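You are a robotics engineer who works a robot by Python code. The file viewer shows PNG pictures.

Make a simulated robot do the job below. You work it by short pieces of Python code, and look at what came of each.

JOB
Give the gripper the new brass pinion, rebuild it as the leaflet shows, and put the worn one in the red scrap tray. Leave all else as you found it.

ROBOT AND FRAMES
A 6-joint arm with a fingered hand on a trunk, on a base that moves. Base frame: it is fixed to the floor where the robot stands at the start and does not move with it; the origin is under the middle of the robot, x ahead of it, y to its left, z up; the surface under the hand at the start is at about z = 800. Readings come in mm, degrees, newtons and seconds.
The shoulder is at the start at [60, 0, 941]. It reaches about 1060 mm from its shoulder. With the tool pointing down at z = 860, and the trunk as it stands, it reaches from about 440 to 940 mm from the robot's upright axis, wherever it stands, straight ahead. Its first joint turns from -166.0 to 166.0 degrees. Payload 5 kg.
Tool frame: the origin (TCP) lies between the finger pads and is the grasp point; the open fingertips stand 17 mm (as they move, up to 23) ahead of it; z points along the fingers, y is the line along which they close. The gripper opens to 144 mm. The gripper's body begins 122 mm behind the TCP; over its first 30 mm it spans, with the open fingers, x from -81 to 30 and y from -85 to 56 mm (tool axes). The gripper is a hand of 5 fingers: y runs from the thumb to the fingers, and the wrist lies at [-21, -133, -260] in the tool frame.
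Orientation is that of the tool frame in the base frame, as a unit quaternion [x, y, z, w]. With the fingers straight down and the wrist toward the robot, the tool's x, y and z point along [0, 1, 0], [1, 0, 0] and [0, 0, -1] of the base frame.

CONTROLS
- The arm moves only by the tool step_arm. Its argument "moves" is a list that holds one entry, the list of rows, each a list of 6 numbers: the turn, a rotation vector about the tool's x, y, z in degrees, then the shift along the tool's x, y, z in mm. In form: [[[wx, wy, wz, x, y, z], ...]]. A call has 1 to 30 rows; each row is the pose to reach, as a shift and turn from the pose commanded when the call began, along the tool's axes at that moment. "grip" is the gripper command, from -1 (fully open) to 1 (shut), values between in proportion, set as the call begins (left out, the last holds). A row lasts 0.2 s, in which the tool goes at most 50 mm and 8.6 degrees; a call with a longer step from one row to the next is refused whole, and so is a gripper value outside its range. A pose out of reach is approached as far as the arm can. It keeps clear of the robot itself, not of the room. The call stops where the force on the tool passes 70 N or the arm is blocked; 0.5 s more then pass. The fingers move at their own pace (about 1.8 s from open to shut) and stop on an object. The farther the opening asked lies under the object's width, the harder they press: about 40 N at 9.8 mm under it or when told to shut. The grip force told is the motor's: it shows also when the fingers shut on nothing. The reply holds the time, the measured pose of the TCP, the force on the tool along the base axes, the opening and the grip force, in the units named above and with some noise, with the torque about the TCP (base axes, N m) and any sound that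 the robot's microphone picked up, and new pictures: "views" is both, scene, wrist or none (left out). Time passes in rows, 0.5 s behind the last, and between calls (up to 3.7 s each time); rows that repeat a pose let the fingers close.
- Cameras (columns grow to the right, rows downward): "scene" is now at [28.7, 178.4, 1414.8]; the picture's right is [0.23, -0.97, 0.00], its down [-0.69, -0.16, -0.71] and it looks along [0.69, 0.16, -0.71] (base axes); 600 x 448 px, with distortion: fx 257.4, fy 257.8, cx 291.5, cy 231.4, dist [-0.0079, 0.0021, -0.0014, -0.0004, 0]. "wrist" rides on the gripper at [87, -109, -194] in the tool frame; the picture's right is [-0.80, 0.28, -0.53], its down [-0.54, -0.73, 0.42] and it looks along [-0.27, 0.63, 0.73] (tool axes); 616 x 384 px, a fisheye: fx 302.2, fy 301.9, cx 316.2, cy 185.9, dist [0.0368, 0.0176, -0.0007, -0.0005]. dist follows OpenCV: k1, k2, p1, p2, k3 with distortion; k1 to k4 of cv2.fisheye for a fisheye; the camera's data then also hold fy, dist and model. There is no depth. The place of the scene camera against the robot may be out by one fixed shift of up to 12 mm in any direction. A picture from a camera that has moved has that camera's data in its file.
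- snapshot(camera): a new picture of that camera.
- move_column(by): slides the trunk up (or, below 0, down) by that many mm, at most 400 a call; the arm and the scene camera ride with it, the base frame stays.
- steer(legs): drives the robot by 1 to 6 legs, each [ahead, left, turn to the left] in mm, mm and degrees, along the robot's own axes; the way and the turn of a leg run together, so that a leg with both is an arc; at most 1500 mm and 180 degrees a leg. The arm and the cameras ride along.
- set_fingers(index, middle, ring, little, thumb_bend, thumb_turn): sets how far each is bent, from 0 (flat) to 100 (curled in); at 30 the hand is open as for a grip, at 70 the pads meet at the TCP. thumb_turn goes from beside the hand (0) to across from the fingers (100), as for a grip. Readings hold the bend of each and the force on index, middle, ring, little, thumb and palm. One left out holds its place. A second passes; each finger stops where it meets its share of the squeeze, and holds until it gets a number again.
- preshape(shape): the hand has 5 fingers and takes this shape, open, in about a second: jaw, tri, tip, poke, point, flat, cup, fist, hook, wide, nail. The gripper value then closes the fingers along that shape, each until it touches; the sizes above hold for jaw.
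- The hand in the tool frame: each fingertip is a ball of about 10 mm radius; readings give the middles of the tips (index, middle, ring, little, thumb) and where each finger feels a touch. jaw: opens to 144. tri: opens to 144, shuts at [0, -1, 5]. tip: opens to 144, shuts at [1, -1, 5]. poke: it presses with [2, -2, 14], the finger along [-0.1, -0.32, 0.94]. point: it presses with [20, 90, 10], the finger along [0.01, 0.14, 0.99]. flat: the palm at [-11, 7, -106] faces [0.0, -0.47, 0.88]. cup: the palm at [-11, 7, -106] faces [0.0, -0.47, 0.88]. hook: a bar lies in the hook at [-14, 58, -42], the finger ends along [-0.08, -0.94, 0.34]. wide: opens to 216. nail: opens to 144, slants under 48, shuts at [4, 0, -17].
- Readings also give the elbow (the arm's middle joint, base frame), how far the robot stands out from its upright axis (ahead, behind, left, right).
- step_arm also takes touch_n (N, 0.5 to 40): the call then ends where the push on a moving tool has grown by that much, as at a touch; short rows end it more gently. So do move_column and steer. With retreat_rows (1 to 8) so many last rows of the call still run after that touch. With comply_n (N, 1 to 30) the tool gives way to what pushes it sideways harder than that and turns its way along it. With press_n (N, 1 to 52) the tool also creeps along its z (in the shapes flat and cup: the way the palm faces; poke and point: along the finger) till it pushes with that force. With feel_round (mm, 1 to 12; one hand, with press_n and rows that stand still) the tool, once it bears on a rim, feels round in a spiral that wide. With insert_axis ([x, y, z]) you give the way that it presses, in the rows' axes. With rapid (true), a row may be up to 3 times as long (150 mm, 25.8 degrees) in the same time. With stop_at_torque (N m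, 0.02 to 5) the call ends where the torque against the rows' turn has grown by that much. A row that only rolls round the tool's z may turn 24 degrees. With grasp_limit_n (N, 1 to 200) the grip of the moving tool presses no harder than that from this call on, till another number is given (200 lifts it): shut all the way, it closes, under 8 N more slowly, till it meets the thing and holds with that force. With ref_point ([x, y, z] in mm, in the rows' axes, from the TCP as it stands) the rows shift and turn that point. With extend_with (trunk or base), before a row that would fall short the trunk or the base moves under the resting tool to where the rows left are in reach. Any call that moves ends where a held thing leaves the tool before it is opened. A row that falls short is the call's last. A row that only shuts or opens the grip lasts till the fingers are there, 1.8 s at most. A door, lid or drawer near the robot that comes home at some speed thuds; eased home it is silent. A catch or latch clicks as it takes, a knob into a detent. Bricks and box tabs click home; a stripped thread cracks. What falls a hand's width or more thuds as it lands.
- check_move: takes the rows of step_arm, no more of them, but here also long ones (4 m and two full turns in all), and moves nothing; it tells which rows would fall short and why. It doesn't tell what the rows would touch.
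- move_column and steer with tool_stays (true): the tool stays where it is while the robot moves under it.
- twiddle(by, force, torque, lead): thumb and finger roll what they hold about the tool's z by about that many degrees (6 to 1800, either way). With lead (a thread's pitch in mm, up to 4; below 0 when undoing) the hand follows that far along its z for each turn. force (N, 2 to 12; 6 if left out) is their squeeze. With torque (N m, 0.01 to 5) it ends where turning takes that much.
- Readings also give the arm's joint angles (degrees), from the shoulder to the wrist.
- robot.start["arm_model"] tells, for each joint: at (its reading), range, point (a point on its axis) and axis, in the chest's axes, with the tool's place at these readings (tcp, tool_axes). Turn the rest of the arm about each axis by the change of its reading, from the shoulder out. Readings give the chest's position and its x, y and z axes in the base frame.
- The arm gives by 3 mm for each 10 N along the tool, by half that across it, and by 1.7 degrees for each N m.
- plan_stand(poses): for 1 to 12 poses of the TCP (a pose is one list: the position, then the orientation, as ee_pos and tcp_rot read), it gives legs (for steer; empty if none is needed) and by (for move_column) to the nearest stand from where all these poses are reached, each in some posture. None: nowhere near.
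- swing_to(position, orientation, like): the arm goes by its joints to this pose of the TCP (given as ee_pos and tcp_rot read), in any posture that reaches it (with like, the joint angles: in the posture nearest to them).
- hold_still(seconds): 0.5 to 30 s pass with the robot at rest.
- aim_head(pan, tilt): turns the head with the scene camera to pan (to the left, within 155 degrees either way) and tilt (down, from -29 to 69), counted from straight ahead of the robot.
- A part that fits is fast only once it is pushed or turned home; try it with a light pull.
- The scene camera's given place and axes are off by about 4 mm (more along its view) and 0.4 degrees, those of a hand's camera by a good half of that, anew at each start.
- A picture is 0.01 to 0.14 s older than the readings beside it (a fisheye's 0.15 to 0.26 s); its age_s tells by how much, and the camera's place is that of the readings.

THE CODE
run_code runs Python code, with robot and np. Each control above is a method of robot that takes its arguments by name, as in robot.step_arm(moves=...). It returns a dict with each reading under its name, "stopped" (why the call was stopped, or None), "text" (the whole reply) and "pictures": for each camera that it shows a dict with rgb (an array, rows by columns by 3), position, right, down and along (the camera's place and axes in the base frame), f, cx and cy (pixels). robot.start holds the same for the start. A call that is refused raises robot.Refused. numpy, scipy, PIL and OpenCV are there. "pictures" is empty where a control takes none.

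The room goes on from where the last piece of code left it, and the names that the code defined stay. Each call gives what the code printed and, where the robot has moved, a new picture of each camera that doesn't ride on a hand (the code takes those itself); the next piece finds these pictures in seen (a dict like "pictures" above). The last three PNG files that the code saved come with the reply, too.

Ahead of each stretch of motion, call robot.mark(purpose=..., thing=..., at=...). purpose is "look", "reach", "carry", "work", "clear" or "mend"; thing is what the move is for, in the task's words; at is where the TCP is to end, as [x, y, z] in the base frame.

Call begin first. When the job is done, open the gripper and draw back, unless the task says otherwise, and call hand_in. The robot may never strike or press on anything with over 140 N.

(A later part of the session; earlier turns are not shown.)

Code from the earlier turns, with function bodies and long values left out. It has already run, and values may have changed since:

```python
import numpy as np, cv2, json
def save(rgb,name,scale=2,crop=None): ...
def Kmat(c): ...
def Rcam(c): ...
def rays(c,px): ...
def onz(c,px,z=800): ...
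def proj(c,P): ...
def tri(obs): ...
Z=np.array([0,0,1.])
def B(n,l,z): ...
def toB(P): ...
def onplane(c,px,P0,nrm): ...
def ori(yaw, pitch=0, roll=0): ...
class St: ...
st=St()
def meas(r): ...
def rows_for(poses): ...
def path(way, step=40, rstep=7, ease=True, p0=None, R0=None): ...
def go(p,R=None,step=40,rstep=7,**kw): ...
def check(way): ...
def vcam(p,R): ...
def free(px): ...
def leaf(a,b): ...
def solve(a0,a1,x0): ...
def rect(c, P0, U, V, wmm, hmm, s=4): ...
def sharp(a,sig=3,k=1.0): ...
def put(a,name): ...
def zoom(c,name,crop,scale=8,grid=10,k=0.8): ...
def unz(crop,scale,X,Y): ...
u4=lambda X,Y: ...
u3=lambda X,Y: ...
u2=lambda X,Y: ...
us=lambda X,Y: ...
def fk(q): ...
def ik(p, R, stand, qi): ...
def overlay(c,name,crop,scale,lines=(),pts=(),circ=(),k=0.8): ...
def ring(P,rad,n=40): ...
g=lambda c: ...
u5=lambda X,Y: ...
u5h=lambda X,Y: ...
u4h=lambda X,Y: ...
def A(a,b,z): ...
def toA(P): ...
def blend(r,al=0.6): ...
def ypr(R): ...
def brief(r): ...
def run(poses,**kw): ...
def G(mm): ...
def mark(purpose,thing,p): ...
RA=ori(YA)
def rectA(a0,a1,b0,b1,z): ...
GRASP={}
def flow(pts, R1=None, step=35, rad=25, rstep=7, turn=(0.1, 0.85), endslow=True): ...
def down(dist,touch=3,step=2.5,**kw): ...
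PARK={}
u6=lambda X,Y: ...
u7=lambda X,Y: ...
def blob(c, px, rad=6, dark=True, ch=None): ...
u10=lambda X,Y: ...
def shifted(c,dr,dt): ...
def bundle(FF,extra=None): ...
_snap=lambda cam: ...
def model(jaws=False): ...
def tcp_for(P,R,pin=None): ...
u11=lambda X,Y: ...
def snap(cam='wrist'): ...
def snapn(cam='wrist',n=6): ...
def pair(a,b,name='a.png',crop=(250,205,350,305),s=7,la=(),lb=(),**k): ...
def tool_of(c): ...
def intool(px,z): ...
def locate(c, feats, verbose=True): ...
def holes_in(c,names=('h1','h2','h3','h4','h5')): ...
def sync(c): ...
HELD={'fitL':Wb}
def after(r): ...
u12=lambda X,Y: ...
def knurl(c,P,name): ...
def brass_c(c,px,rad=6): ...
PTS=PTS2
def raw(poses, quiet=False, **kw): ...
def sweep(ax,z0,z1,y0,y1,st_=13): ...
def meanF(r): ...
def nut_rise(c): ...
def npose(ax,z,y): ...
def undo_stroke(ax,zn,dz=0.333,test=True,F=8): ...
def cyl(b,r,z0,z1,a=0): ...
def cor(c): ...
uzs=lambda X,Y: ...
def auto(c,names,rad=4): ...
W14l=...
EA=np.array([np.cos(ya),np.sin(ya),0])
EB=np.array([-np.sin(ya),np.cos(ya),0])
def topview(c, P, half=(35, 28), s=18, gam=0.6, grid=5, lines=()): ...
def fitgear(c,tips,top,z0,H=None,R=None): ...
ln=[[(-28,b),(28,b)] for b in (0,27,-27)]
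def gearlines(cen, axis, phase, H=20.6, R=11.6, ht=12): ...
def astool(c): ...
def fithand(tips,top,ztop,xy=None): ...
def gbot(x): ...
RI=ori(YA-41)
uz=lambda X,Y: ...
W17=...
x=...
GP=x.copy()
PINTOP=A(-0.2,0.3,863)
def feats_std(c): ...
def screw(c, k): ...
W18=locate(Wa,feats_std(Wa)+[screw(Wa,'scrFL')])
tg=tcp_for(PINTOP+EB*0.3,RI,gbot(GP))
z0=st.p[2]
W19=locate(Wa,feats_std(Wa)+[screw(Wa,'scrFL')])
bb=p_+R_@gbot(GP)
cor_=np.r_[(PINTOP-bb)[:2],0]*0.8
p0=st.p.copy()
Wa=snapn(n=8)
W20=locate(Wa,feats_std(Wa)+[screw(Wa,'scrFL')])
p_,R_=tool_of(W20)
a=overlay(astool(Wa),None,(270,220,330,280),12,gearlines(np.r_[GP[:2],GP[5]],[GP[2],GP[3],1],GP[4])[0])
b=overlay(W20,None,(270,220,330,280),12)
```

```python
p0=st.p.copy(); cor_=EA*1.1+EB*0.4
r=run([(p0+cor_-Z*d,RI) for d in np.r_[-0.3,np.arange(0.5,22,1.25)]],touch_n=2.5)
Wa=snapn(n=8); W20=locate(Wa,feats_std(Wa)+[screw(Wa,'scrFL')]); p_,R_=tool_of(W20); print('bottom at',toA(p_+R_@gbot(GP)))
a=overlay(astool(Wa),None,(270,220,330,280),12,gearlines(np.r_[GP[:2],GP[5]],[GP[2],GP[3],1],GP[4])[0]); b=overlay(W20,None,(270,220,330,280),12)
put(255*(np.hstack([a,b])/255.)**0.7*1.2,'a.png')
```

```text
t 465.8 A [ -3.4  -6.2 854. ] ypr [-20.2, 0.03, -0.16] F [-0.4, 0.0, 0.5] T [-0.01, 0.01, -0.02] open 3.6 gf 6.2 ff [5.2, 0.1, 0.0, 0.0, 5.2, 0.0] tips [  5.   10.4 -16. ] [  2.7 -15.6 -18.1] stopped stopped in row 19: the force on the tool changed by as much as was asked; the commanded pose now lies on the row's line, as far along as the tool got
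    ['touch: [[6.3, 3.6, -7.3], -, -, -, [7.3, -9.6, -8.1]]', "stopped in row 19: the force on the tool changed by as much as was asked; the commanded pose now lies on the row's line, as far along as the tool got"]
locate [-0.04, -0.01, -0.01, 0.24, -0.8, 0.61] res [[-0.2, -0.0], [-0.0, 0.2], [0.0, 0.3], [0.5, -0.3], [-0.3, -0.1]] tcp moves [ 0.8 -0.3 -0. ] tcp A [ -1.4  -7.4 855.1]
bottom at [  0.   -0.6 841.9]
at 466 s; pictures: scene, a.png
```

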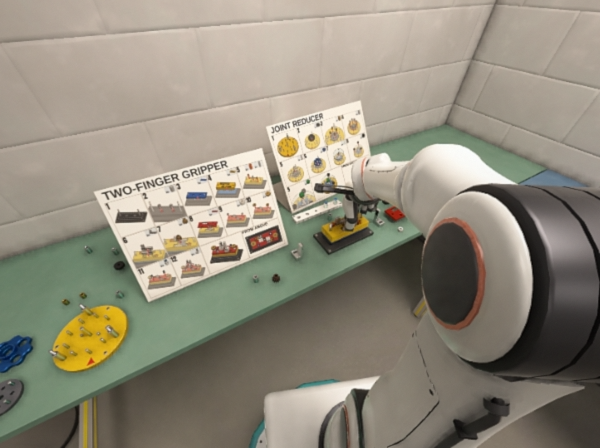

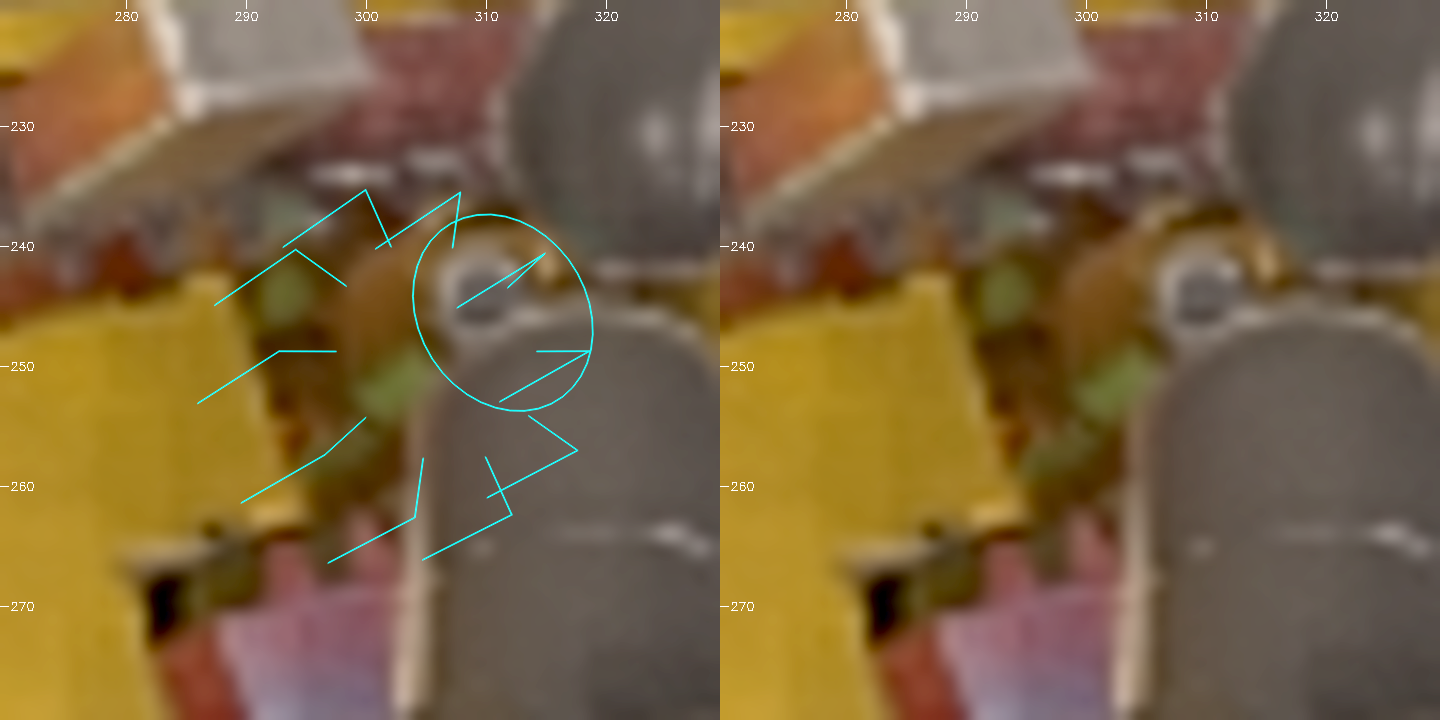

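```python
mark('clear','new brass pinion',st.p+Z*40)
r=run([(st.p+Z*0.5,st.R)]*4,grip=G(30))
Wf=snapn(n=8)
mark('reach','red cover',A(-14,-259,826))
r=run(flow([np.r_[st.p[:2],905],A(10,-75,905)],RA,rad=20,step=25,turn=(0.35,1.0)))
r=robot.preshape(shape='tri'); brief(r)
Wa=snapn(n=12)
W21=locate(Wa,holes_in(Wa,('h1','h2','h3'))+auto(Wa,('bufL','bufR'))+[screw(Wa,'scrFL'),screw(Wa,'scrFR')])
put(np.vstack([topview(W14l,A(0,0,855),half=(45,26),s=13,lines=ln,gam=0.75),topview(W21,A(0,0,855),half=(45,26),s=13,lines=ln,gam=0.75)]),'a.png')
a=overlay(Wf,None,(270,210,350,290),10); put(255*(a/255.)**0.7,'b.png')
```

```text
t 467.9 A [ -2.9  -6.6 855.4] ypr [-20.2, 0.03, -0.16] F [-0.3, 0.5, 0.2] T [-0.02, 0.01, 0.01] open 30.7 gf 0.0 ff [0.1, 0.1, 0.0, 0.0, 0.0, 0.0] tips [  2.7  25.5 -13.9] [  3.3 -26.8 -18. ] stopped None
    ['mean force: [0.04, 0.11, 0.04]']
t 471.4 A [  9.4 -75.4 906. ] ypr [21.03, -0.17, 0.44] F [1.3, 0.0, -0.2] T [0.0, -0.02, 0.0] open 30.7 gf 0.1 ff [0.0, 0.0, 0.1, 0.1, 0.0, 0.1] tips [  2.7  25.5 -13.9] [  3.3 -26.8 -18. ] stopped None
t 472.3 A [  9.4 -75.4 905.9] ypr [21.03, -0.17, 0.44] F [-0.3, 0.1, -0.2] T [0.02, -0.03, 0.02] open 133.8 gf 0.0 ff [0.0, 0.0, 0.1, 0.0, 0.0, 0.0] tips [12.2 81.5  5. ] [  0.9 -79.6   3.6] stopped None
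locate [-0.0, -0.09, 0.05, -0.83, -0.48, -0.16] res [[0.1, -0.0], [-0.0, 0.1], [0.0, 0.0], [0.3, -0.1], [-0.3, -0.0], [-0.3, 0.1], [0.1, -0.1]] tcp moves [-0.6  1.2 -0.3] tcp A [ 12.1 -74.4 904.7]
at 474 s; pictures: scene, a.png, b.png
```

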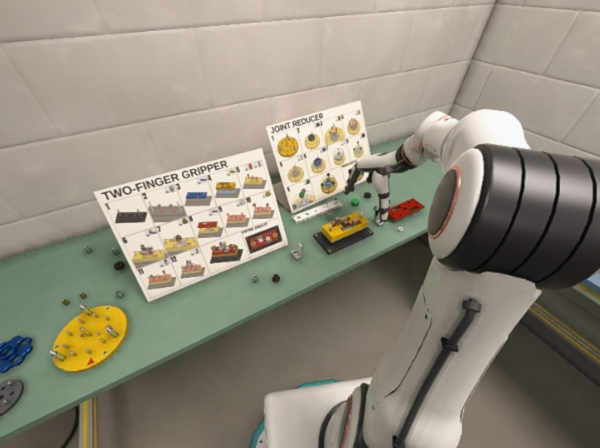

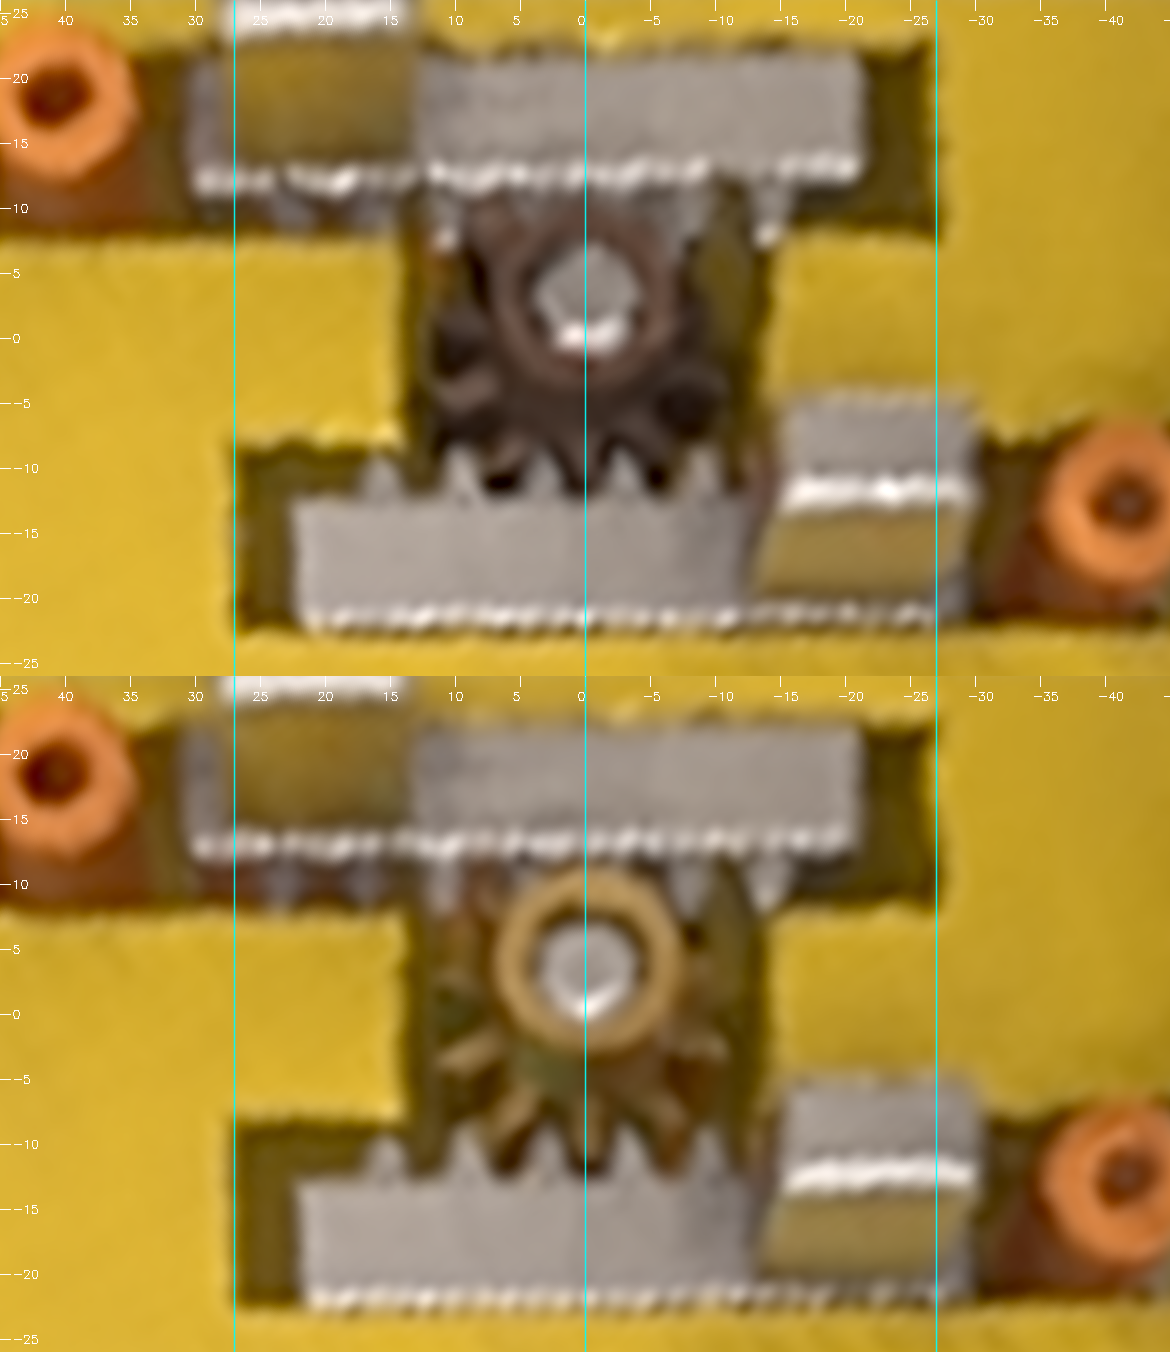

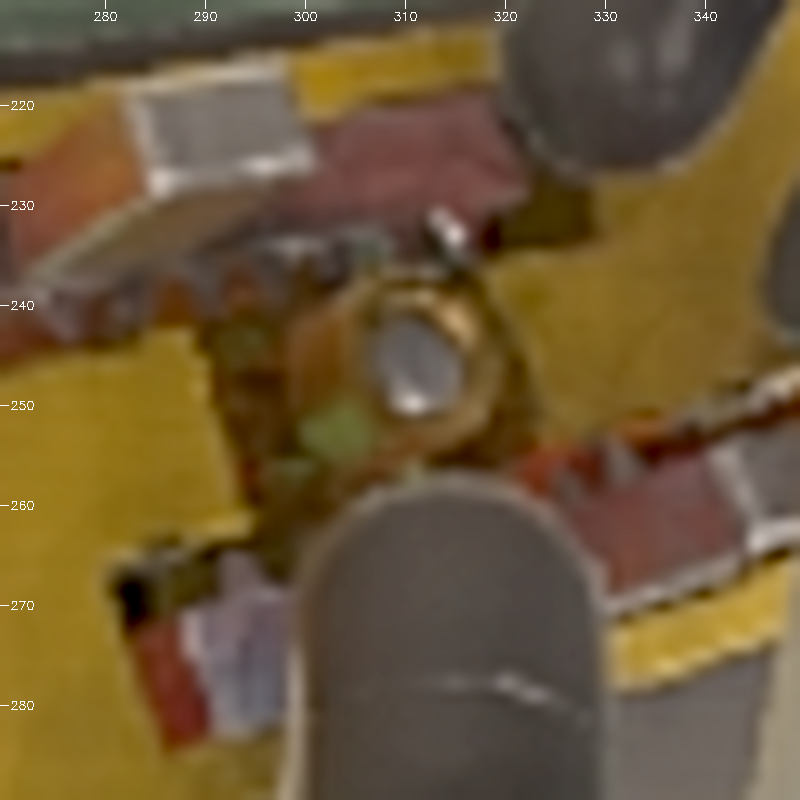

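```python
W21['rgb']=snapn(n=25)['rgb']
t=np.linspace(0,2*np.pi,50)
def tv(c,gain,gam,z=863,circ=True):
    d=dict(c,rgb=np.clip(np.asarray(c['rgb'],float)*gain,0,255))
    return topview(d,A(0,0,z),half=(15,17),s=25,gam=gam,grid=2,lines=[np.c_[6.7*np.cos(t),6.7*np.sin(t)],np.c_[3.5*np.cos(t),3.5*np.sin(t)]] if circ else [])
put(np.hstack([tv(W14l,1.5,0.7),tv(W21,1.1,0.8)]),'a.png')
put(np.hstack([tv(W14l,1.5,0.7,circ=False),tv(W21,1.1,0.8,circ=False)]),'b.png')
print(toA(W14l['position']),toA(W21['position']))
```

```text
[ -98.8   15.1 1096.7] [ -98.    13.8 1097.9]
at 478 s; pictures: a.png, b.png
```

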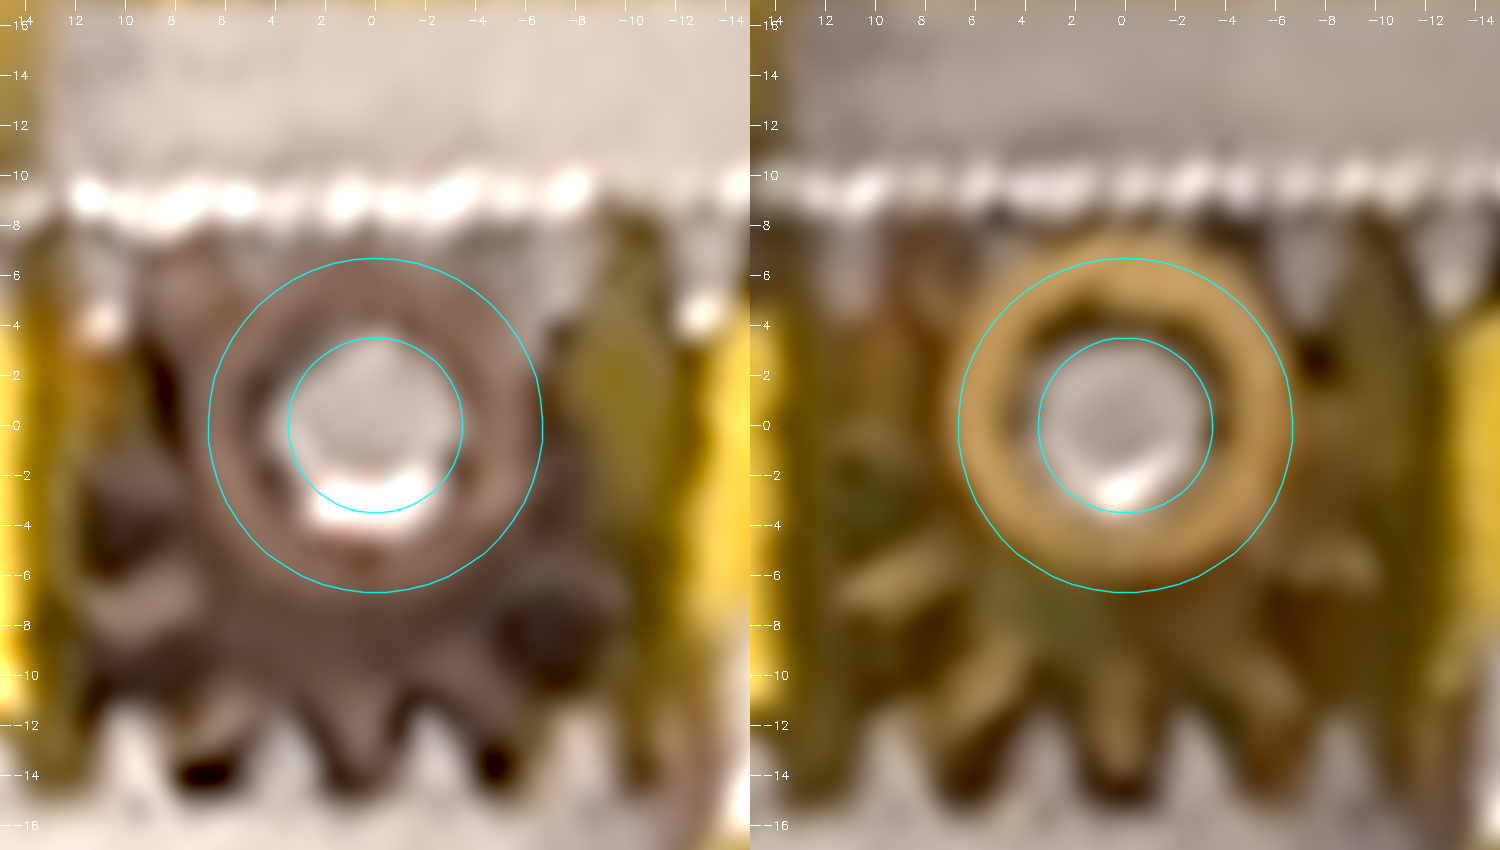

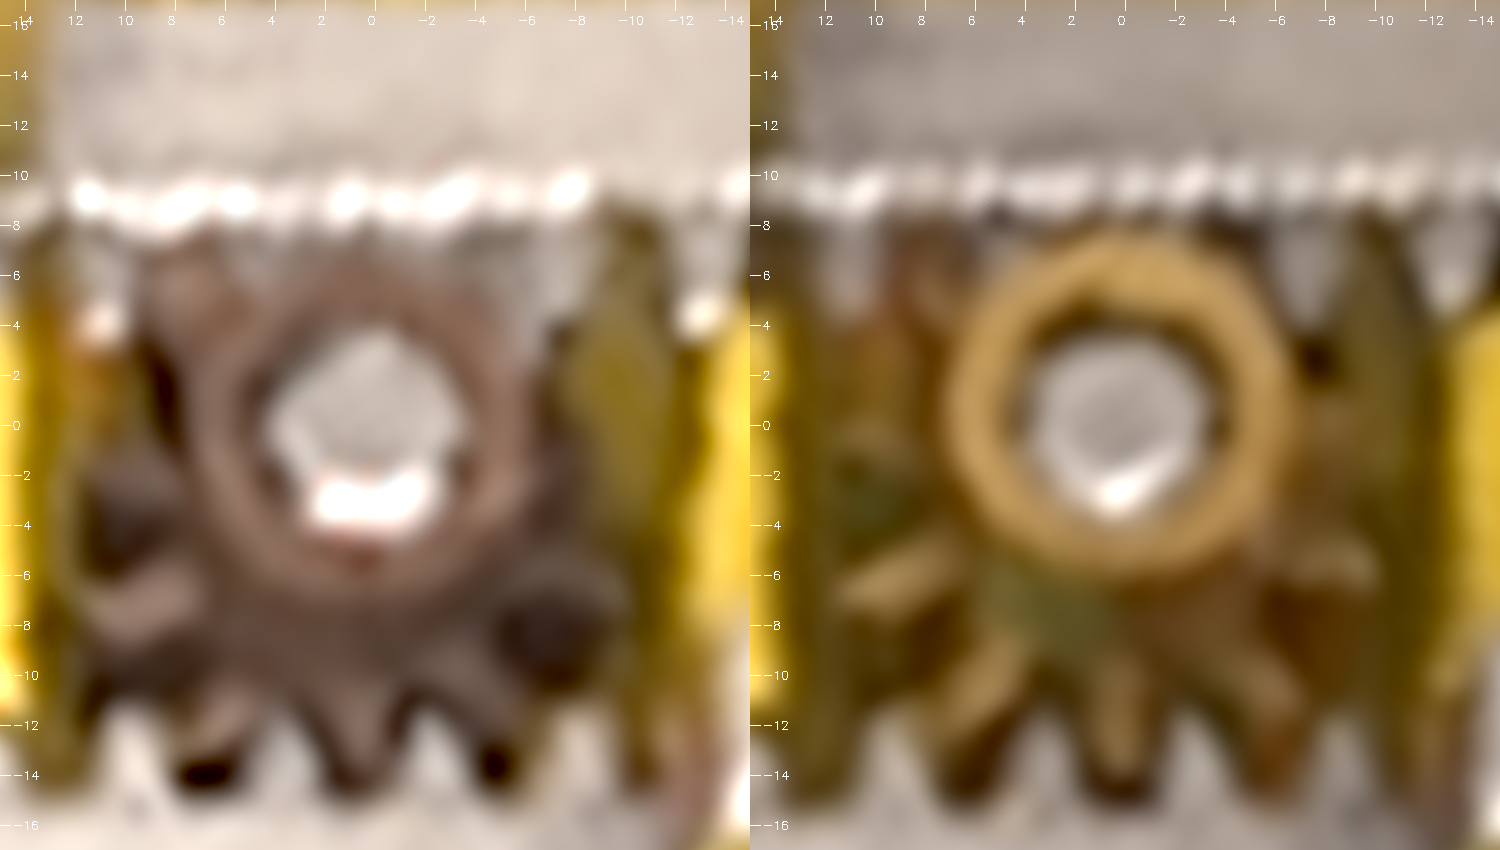

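```python
import inspect
print(toA(st.p), ypr(st.R))
print(GRASP.keys(), PARK.keys(), HELD.keys())
for k in GRASP: print(k, type(GRASP[k]), GRASP[k].keys() if isinstance(GRASP[k],dict) else '')
for k in PARK: print(k, PARK[k].keys() if isinstance(PARK[k],dict) else '')
for k in HELD: print(k, HELD[k].keys() if isinstance(HELD[k],dict) else '')
```

```text
[  9.6 -75.2 905.6] [21.  -0.1  0.3]
dict_keys(['jawL', 'jawR', 'fitR', 'fitL', 'nutR', 'nutL', 'spR', 'spL', 'cov', 'pinion', 'new']) dict_keys(['jawL', 'jawR', 'fitR', 'fitL', 'nutR', 'nutL', 'spR', 'spL', 'cov', 'worn']) dict_keys(['fitL', 'nutL', 'spR', 'spL', 'cov', 'covpose', 'worn'])
jawL <class 'dict'> dict_keys(['pose', 'cmd', 'img', 'pre', 'r'])
jawR <class 'dict'> dict_keys(['pose', 'img', 'pre', 'r'])
fitR <class 'dict'> dict_keys(['pose', 'img', 'pre', 'r'])
fitL <class 'dict'> dict_keys(['pose', 'img', 'pre', 'r'])
nutR <class 'dict'> dict_keys(['pose', 'img', 'pre', 'r'])
nutL <class 'dict'> dict_keys(['pose', 'img', 'pre', 'r'])
spR <class 'dict'> dict_keys(['pose', 'img', 'pre', 'r'])
spL <class 'dict'> dict_keys(['pose', 'img', 'pre', 'r'])
cov <class 'dict'> dict_keys(['pose', 'img', 'pre', 'r'])
pinion <class 'dict'> dict_keys(['pose', 'img', 'pre', 'r'])
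new <class 'dict'> dict_keys(['pose', 'img', 'pre', 'r'])
jawL dict_keys(['pose', 'img', 'free'])
jawR dict_keys(['pose', 'img', 'free', 'freepose'])
fitR dict_keys(['pose', 'free'])
fitL dict_keys(['pose', 'free'])
nutR dict_keys(['pose', 'img', 'free'])
nutL dict_keys(['pose', 'img', 'free'])
spR dict_keys(['pose', 'img', 'free'])
spL dict_keys(['pose', 'img', 'free'])
cov dict_keys(['pose', 'img', 'r', 'free', 'freepose'])
worn dict_keys(['pose', 'img', 'free', 'freepose'])
fitL dict_keys(['position', 'right', 'down', 'along', 'f', 'cx', 'cy', 'fy', 'dist', 'model', 'age_s', 'rgb', 'raw'])
nutL dict_keys(['position', 'right', 'down', 'along', 'f', 'cx', 'cy', 'fy', 'dist', 'model', 'age_s', 'rgb', 'raw'])
spR dict_keys(['position', 'right', 'down', 'along', 'f', 'cx', 'cy', 'fy', 'dist', 'model', 'age_s', 'rgb', 'raw'])
spL dict_keys(['position', 'right', 'down', 'along', 'f', 'cx', 'cy', 'fy', 'dist', 'model', 'age_s', 'rgb', 'raw'])
cov dict_keys(['position', 'right', 'down', 'along', 'f', 'cx', 'cy', 'fy', 'dist', 'model', 'age_s', 'rgb', 'raw'])
covpose 
worn dict_keys(['position', 'right', 'down', 'along', 'f', 'cx', 'cy', 'fy', 'dist', 'model', 'age_s', 'rgb', 'raw'])
at 478 s; pictures: none, as the robot has not moved
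```

```python
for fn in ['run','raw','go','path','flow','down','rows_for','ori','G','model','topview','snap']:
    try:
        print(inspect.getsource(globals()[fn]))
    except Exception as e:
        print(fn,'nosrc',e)
def pp(x):
    return toA(x[0]), ypr(x[1]).round(2).tolist()
for k in GRASP: print('G',k,pp(GRASP[k]['pose']))
for k in PARK: print('P',k,pp(PARK[k]['pose']), pp(PARK[k]['freepose']) if 'freepose' in PARK[k] else '')
print(pp(HELD['covpose']))
print({k:toA(v) for k,v in PTS.items()})
c=snapn('wrist'); s=snapn('scene',4)
save(c['rgb'],'w.png',2); save(s['rgb'],'s.png',2)
```

```text
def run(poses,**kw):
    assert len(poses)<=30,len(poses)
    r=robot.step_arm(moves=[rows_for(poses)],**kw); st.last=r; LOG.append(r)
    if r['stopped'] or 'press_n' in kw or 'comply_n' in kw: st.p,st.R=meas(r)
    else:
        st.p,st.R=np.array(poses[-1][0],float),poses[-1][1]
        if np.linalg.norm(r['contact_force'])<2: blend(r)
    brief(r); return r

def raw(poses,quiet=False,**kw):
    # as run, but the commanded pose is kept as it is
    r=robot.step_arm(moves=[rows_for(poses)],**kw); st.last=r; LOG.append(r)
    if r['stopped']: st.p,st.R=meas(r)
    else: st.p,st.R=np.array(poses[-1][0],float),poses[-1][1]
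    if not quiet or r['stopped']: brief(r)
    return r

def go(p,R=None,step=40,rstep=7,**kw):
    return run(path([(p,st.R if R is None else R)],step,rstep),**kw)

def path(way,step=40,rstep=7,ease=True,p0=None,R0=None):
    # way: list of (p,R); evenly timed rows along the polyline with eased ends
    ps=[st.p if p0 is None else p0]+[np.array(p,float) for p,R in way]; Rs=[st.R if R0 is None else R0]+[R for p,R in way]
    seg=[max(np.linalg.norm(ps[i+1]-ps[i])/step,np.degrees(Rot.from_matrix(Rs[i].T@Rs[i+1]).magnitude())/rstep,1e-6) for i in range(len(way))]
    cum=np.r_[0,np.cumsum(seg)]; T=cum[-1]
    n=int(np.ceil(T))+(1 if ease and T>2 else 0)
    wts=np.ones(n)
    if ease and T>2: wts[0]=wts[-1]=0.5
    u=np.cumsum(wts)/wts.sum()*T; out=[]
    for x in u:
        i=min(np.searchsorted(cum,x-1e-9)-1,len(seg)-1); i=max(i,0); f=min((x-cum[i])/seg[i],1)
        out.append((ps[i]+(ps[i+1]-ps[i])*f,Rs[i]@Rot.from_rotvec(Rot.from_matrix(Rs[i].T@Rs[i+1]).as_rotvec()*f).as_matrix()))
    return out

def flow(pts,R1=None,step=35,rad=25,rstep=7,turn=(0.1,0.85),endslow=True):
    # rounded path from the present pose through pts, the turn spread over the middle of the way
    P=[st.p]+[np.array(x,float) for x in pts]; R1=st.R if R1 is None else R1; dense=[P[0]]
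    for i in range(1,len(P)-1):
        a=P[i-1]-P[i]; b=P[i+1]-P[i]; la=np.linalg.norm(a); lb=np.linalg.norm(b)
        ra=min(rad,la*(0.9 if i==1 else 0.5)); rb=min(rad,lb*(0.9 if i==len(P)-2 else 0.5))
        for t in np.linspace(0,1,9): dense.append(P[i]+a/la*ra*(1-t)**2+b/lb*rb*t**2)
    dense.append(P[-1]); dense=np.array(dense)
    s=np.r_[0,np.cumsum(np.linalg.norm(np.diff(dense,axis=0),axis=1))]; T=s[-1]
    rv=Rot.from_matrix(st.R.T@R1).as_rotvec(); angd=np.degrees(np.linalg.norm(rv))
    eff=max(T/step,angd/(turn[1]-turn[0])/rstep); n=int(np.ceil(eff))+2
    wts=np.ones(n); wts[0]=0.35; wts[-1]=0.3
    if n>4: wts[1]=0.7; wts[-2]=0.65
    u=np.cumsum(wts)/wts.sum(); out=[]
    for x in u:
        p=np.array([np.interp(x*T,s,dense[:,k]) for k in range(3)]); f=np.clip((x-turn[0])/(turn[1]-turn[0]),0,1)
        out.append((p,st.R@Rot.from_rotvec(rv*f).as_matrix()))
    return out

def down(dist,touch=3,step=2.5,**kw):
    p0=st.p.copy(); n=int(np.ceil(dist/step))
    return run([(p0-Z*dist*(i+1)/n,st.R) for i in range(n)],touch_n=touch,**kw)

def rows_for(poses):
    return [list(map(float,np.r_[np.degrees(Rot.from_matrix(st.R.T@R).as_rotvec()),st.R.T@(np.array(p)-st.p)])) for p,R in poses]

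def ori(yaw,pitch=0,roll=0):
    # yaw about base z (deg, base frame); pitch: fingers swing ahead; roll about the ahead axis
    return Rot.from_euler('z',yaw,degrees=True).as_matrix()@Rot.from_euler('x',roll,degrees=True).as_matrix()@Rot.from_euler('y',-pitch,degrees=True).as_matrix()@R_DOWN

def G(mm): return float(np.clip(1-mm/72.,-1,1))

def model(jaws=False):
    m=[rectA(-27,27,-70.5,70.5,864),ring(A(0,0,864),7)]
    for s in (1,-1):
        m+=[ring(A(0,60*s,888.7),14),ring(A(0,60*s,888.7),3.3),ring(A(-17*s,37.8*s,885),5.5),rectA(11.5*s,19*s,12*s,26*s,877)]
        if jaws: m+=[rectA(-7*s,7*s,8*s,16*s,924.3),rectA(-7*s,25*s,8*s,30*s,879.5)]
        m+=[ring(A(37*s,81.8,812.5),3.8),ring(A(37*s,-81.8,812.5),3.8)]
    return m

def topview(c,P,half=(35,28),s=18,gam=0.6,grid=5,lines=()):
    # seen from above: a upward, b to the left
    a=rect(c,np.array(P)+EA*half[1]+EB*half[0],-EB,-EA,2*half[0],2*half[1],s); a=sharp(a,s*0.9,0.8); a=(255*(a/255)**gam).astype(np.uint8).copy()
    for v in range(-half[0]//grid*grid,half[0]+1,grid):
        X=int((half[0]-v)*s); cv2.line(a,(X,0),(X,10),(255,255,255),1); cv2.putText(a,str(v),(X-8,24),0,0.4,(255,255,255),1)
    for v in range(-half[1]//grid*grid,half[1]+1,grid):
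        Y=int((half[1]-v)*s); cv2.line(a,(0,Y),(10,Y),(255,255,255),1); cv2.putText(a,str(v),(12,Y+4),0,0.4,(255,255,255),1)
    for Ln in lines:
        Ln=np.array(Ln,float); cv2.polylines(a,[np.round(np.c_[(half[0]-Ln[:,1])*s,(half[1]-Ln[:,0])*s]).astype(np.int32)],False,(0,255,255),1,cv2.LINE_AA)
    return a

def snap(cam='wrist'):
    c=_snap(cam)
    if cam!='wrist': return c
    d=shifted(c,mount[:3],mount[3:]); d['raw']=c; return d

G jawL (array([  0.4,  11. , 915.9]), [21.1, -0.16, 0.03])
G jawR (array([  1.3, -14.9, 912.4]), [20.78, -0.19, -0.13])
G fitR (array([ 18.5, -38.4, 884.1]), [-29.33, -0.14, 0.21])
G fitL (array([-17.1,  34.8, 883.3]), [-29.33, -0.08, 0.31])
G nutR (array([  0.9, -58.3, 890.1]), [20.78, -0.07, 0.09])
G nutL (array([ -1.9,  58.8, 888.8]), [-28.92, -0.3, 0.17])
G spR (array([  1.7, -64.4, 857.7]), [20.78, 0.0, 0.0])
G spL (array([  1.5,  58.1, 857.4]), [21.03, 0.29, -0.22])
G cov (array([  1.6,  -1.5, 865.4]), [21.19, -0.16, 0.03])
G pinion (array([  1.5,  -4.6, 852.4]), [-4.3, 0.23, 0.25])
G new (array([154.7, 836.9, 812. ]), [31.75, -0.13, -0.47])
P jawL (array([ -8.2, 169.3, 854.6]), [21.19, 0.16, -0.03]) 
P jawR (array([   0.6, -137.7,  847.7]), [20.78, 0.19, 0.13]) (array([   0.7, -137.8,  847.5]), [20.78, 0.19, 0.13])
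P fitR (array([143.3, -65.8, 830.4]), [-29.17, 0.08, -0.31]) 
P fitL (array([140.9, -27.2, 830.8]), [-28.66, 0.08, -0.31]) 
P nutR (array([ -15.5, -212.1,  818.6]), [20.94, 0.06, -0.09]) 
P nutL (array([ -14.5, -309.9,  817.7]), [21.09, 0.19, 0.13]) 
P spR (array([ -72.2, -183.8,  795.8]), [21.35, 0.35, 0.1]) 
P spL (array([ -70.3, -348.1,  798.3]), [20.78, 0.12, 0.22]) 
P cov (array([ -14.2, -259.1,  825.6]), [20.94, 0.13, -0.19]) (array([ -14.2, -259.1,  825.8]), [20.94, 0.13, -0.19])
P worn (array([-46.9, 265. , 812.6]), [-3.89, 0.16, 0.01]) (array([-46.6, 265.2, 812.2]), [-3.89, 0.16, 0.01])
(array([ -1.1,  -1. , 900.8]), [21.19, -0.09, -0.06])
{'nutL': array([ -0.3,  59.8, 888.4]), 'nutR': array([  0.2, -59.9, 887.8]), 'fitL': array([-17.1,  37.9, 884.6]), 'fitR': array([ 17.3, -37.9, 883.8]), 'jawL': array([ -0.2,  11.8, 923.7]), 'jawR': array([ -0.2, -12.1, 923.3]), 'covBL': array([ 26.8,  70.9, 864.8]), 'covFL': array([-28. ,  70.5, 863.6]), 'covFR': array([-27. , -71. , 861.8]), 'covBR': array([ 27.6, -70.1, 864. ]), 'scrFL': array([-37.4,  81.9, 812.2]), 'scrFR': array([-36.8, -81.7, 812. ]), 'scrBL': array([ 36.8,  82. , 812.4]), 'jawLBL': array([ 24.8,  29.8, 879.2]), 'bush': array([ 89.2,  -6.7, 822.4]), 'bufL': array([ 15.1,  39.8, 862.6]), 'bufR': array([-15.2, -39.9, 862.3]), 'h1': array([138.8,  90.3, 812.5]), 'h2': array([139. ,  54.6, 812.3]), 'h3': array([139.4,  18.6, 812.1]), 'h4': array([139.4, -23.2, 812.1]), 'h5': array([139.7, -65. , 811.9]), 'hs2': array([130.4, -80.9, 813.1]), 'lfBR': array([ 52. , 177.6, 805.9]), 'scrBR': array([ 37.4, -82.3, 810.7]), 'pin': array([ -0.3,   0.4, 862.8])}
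at 481 s; pictures: w.png, s.png
```

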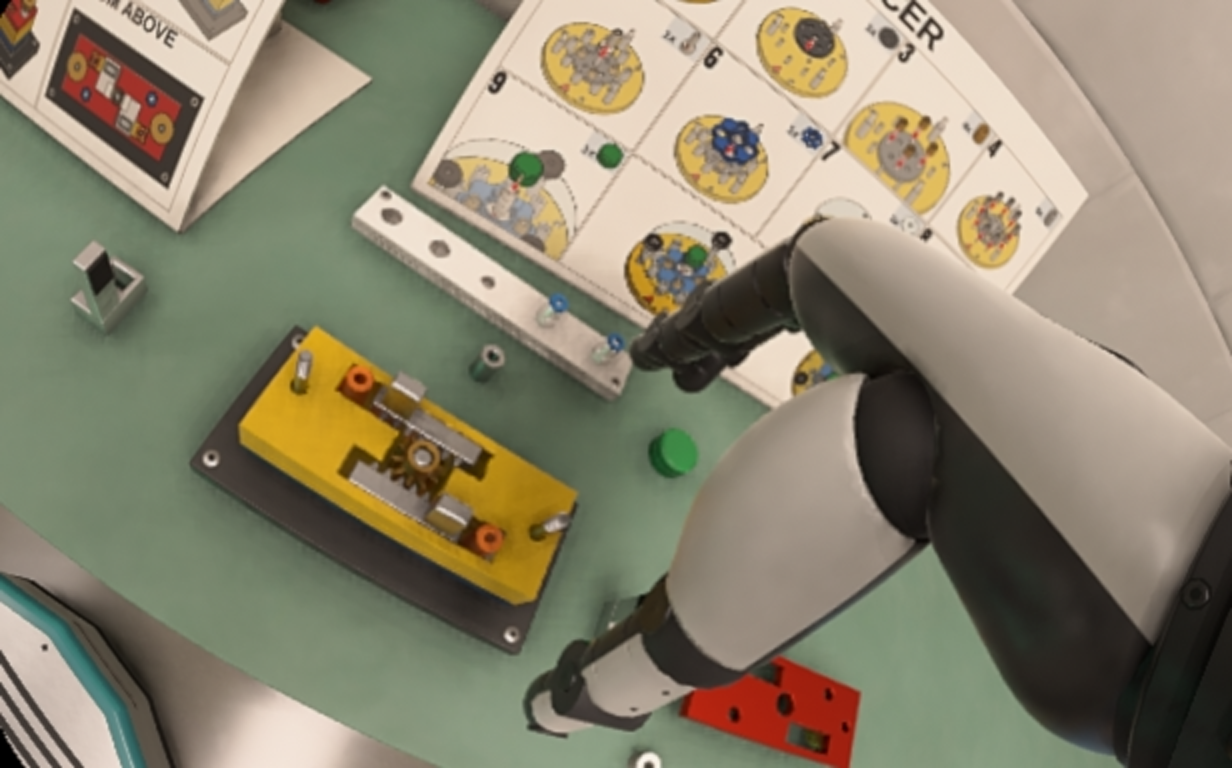

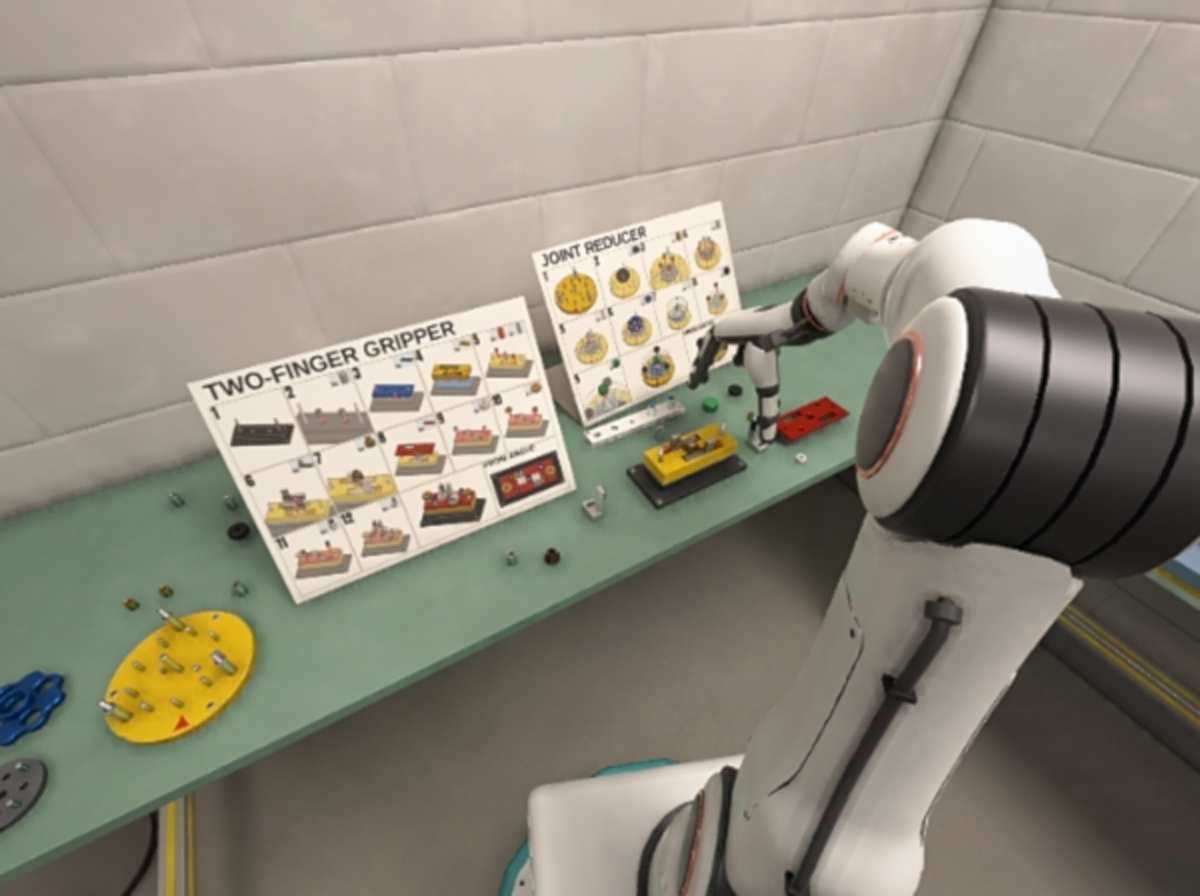

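```python
cr=(150,130,480,384)
ims=[GRASP['cov']['pre'],GRASP['cov']['img'],HELD['cov'],PARK['cov']['img'],PARK['cov']['free']]
zs=[zoom(x,None,cr,2,20) for x in ims]
zs.append(zs[-1]*0)
put(np.vstack([np.hstack(zs[:3]),np.hstack(zs[3:])]),'a.png')
print(GRASP['cov']['r']['text']); print(PARK['cov']['r']['text'])
put(zoom(c,None,(130,140,310,340),6,10),'b.png')
```

```text
time_s: 405.6
ee_pos: [625.8, -259.1, 865.4]
tcp_rot: [0.565, 0.825, -0.001, 0.001]
contact_force: [-0.8, -1.5, 0.9]
mean force: [-0.21, -0.09, 0.61]
torque: [0.01, -0.01, -0.07]
opening: 47.8
grip_force: 8.9
shape: tri
bend: [58.0, 57.0, 97.0, 98.0, 56.0, 100.0]
finger forces: [3.2, 2.2, 0.0, 0.0, 6.1, 0.0]
fingertips: [[11.7, 32.2, 5.5], [-12.1, 32.5, 4.6], [-35.4, -10.8, -83.3], [-50.4, -10.5, -92.2], [0.0, -34.4, 4.2]]
touch: [[12.0, 27.5, 6.0], [-11.9, 26.8, 4.5], -, -, [0.1, -29.6, 2.6]]
joint angles: [22.7, 5.5, 0.0, 113.1, 27.9, 47.0, -82.9]
elbow: [157.3, -178.3, 1289.7]
joints allow a turn about the tool's z of: [20.0, -80.0]
trunk travel left (down, up): [-350.0, 240.0]
robot x, y, heading: [29.8, -148.2, -0.3]
stands out: [683.0, 319.0, 319.0, 319.0]
chest position: [33.3, -149.1, 941.4]
chest axes: [[1.0, -0.006, -0.0007], [0.006, 1.0, 0.0], [0.0007, 0.0, 1.0]]
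head pan, tilt: [-8.0, 45.0]
time_s: 414.1
ee_pos: [702.9, -505.4, 825.6]
tcp_rot: [0.567, 0.824, 0.002, 0.0]
contact_force: [-0.1, -0.5, -0.1]
torque: [0.02, 0.04, -0.01]
opening: 45.9
grip_force: 8.9
shape: tri
bend: [58.0, 57.0, 100.0, 100.0, 57.0, 100.0]
finger forces: [4.1, 3.9, 0.0, 0.1, 8.3, 0.0]
fingertips: [[12.4, 31.6, 5.4], [-12.1, 32.5, 4.6], [-35.5, -6.6, -93.0], [-53.0, -7.4, -100.3], [0.0, -34.4, 4.2]]
touch: [[11.5, 28.5, 5.5], [-11.7, 27.6, 4.4], -, -, [0.0, -27.9, 4.0]]
joint angles: [40.3, 38.5, 0.0, 72.0, 21.3, 66.6, -98.2]
elbow: [281.4, -311.8, 1194.7]
joints allow a turn about the tool's z of: [40.0, -40.0]
trunk travel left (down, up): [-350.0, 240.0]
robot x, y, heading: [29.8, -148.2, -0.3]
stands out: [762.0, 319.0, 319.0, 482.0]
chest position: [32.6, -150.6, 941.5]
chest axes: [[1.0, -0.0059, -0.0012], [0.0059, 1.0, 0.0008], [0.0012, -0.0008, 1.0]]
head pan, tilt: [-8.0, 45.0]
stopped in row 7: the force on the tool changed by as much as was asked; the commanded pose now lies on the row's line, as far along as the tool got
at 481 s; pictures: a.png, b.png
```

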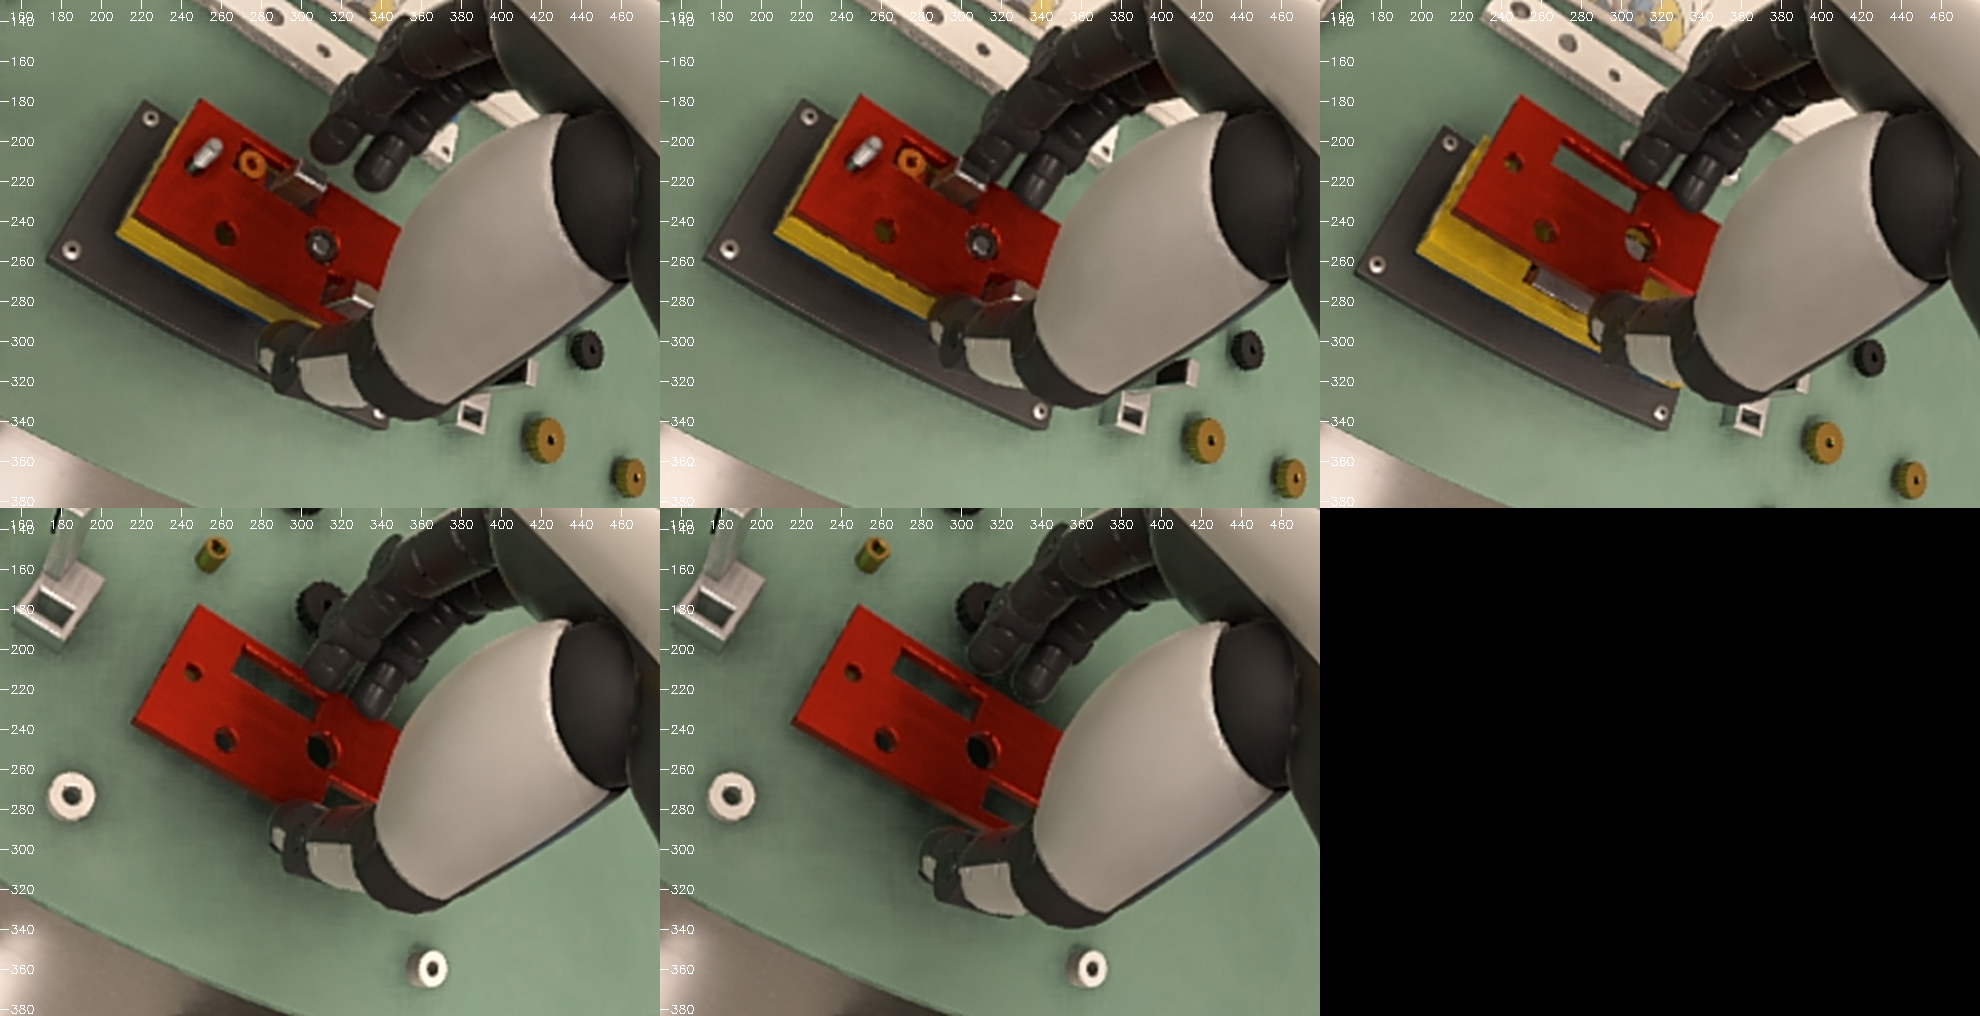

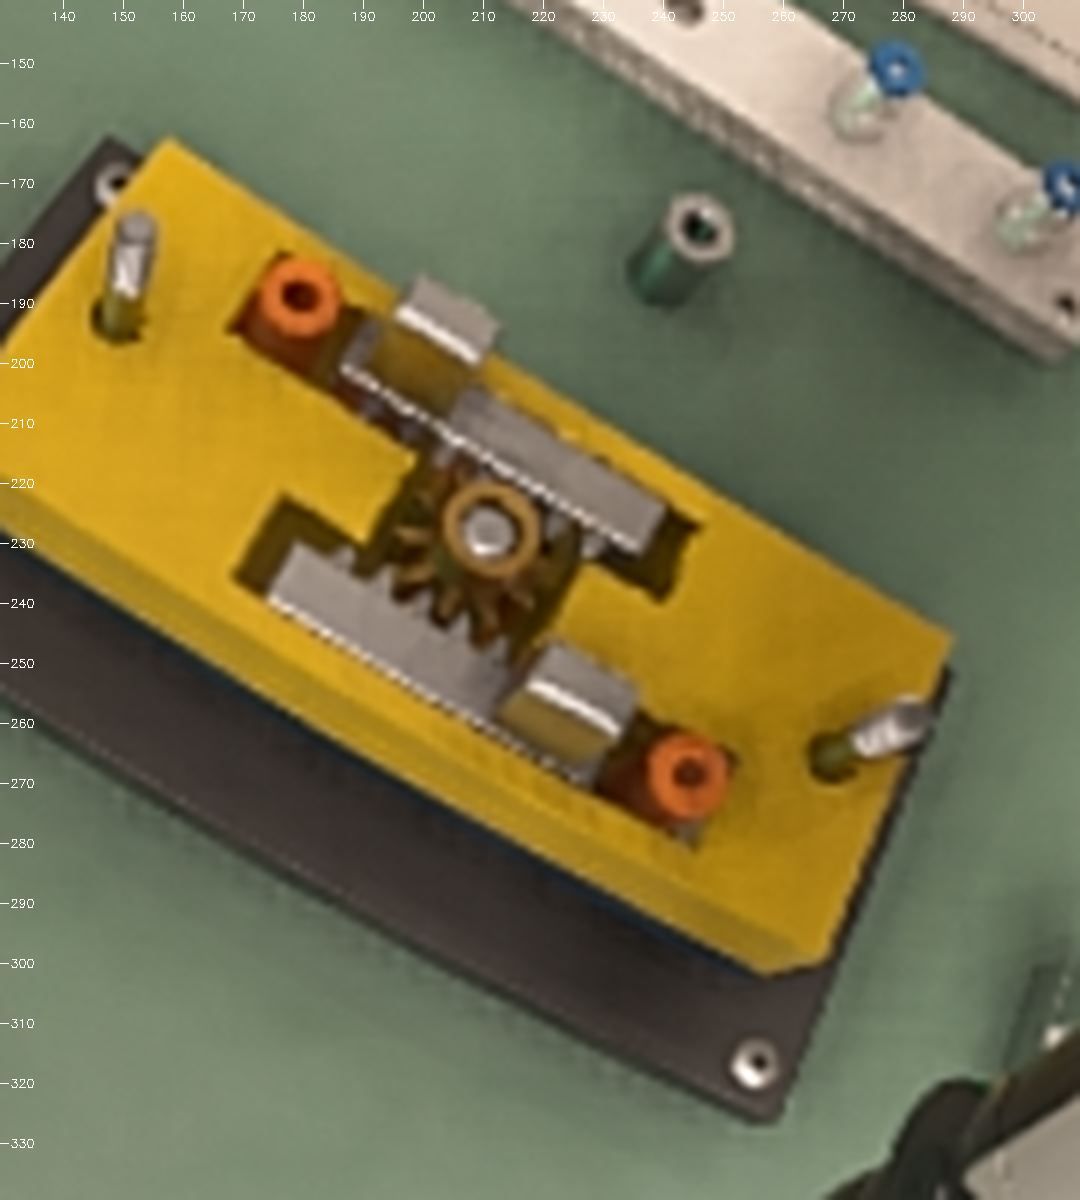

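```python
cview=c
Pc=A(-14.2,-259.1,825.8)
mark('reach','red cover',Pc)
r=run(flow([A(-12,-245,895),A(-14.2,-259.1,860),Pc+Z*3],RA,step=35,rad=30),grip=G(70),grasp_limit_n=200)
c=snapn('wrist')
pair(c,PARK['cov']['free'],'a.png',crop=(200,160,380,340),s=5)
```

```text
t 483.4 A [ -10.5 -262.9  827.3] ypr [21.03, 0.09, 0.06] F [-0.6, -0.9, 0.1] T [0.04, 0.0, -0.01] open 69.7 gf 0.0 ff [0.0, 0.1, 0.0, 0.0, 0.0, 0.0] tips [12.  45.1  5.9] [ -0.6 -45.1   4.3] stopped None
at 483 s; pictures: scene, a.png
```

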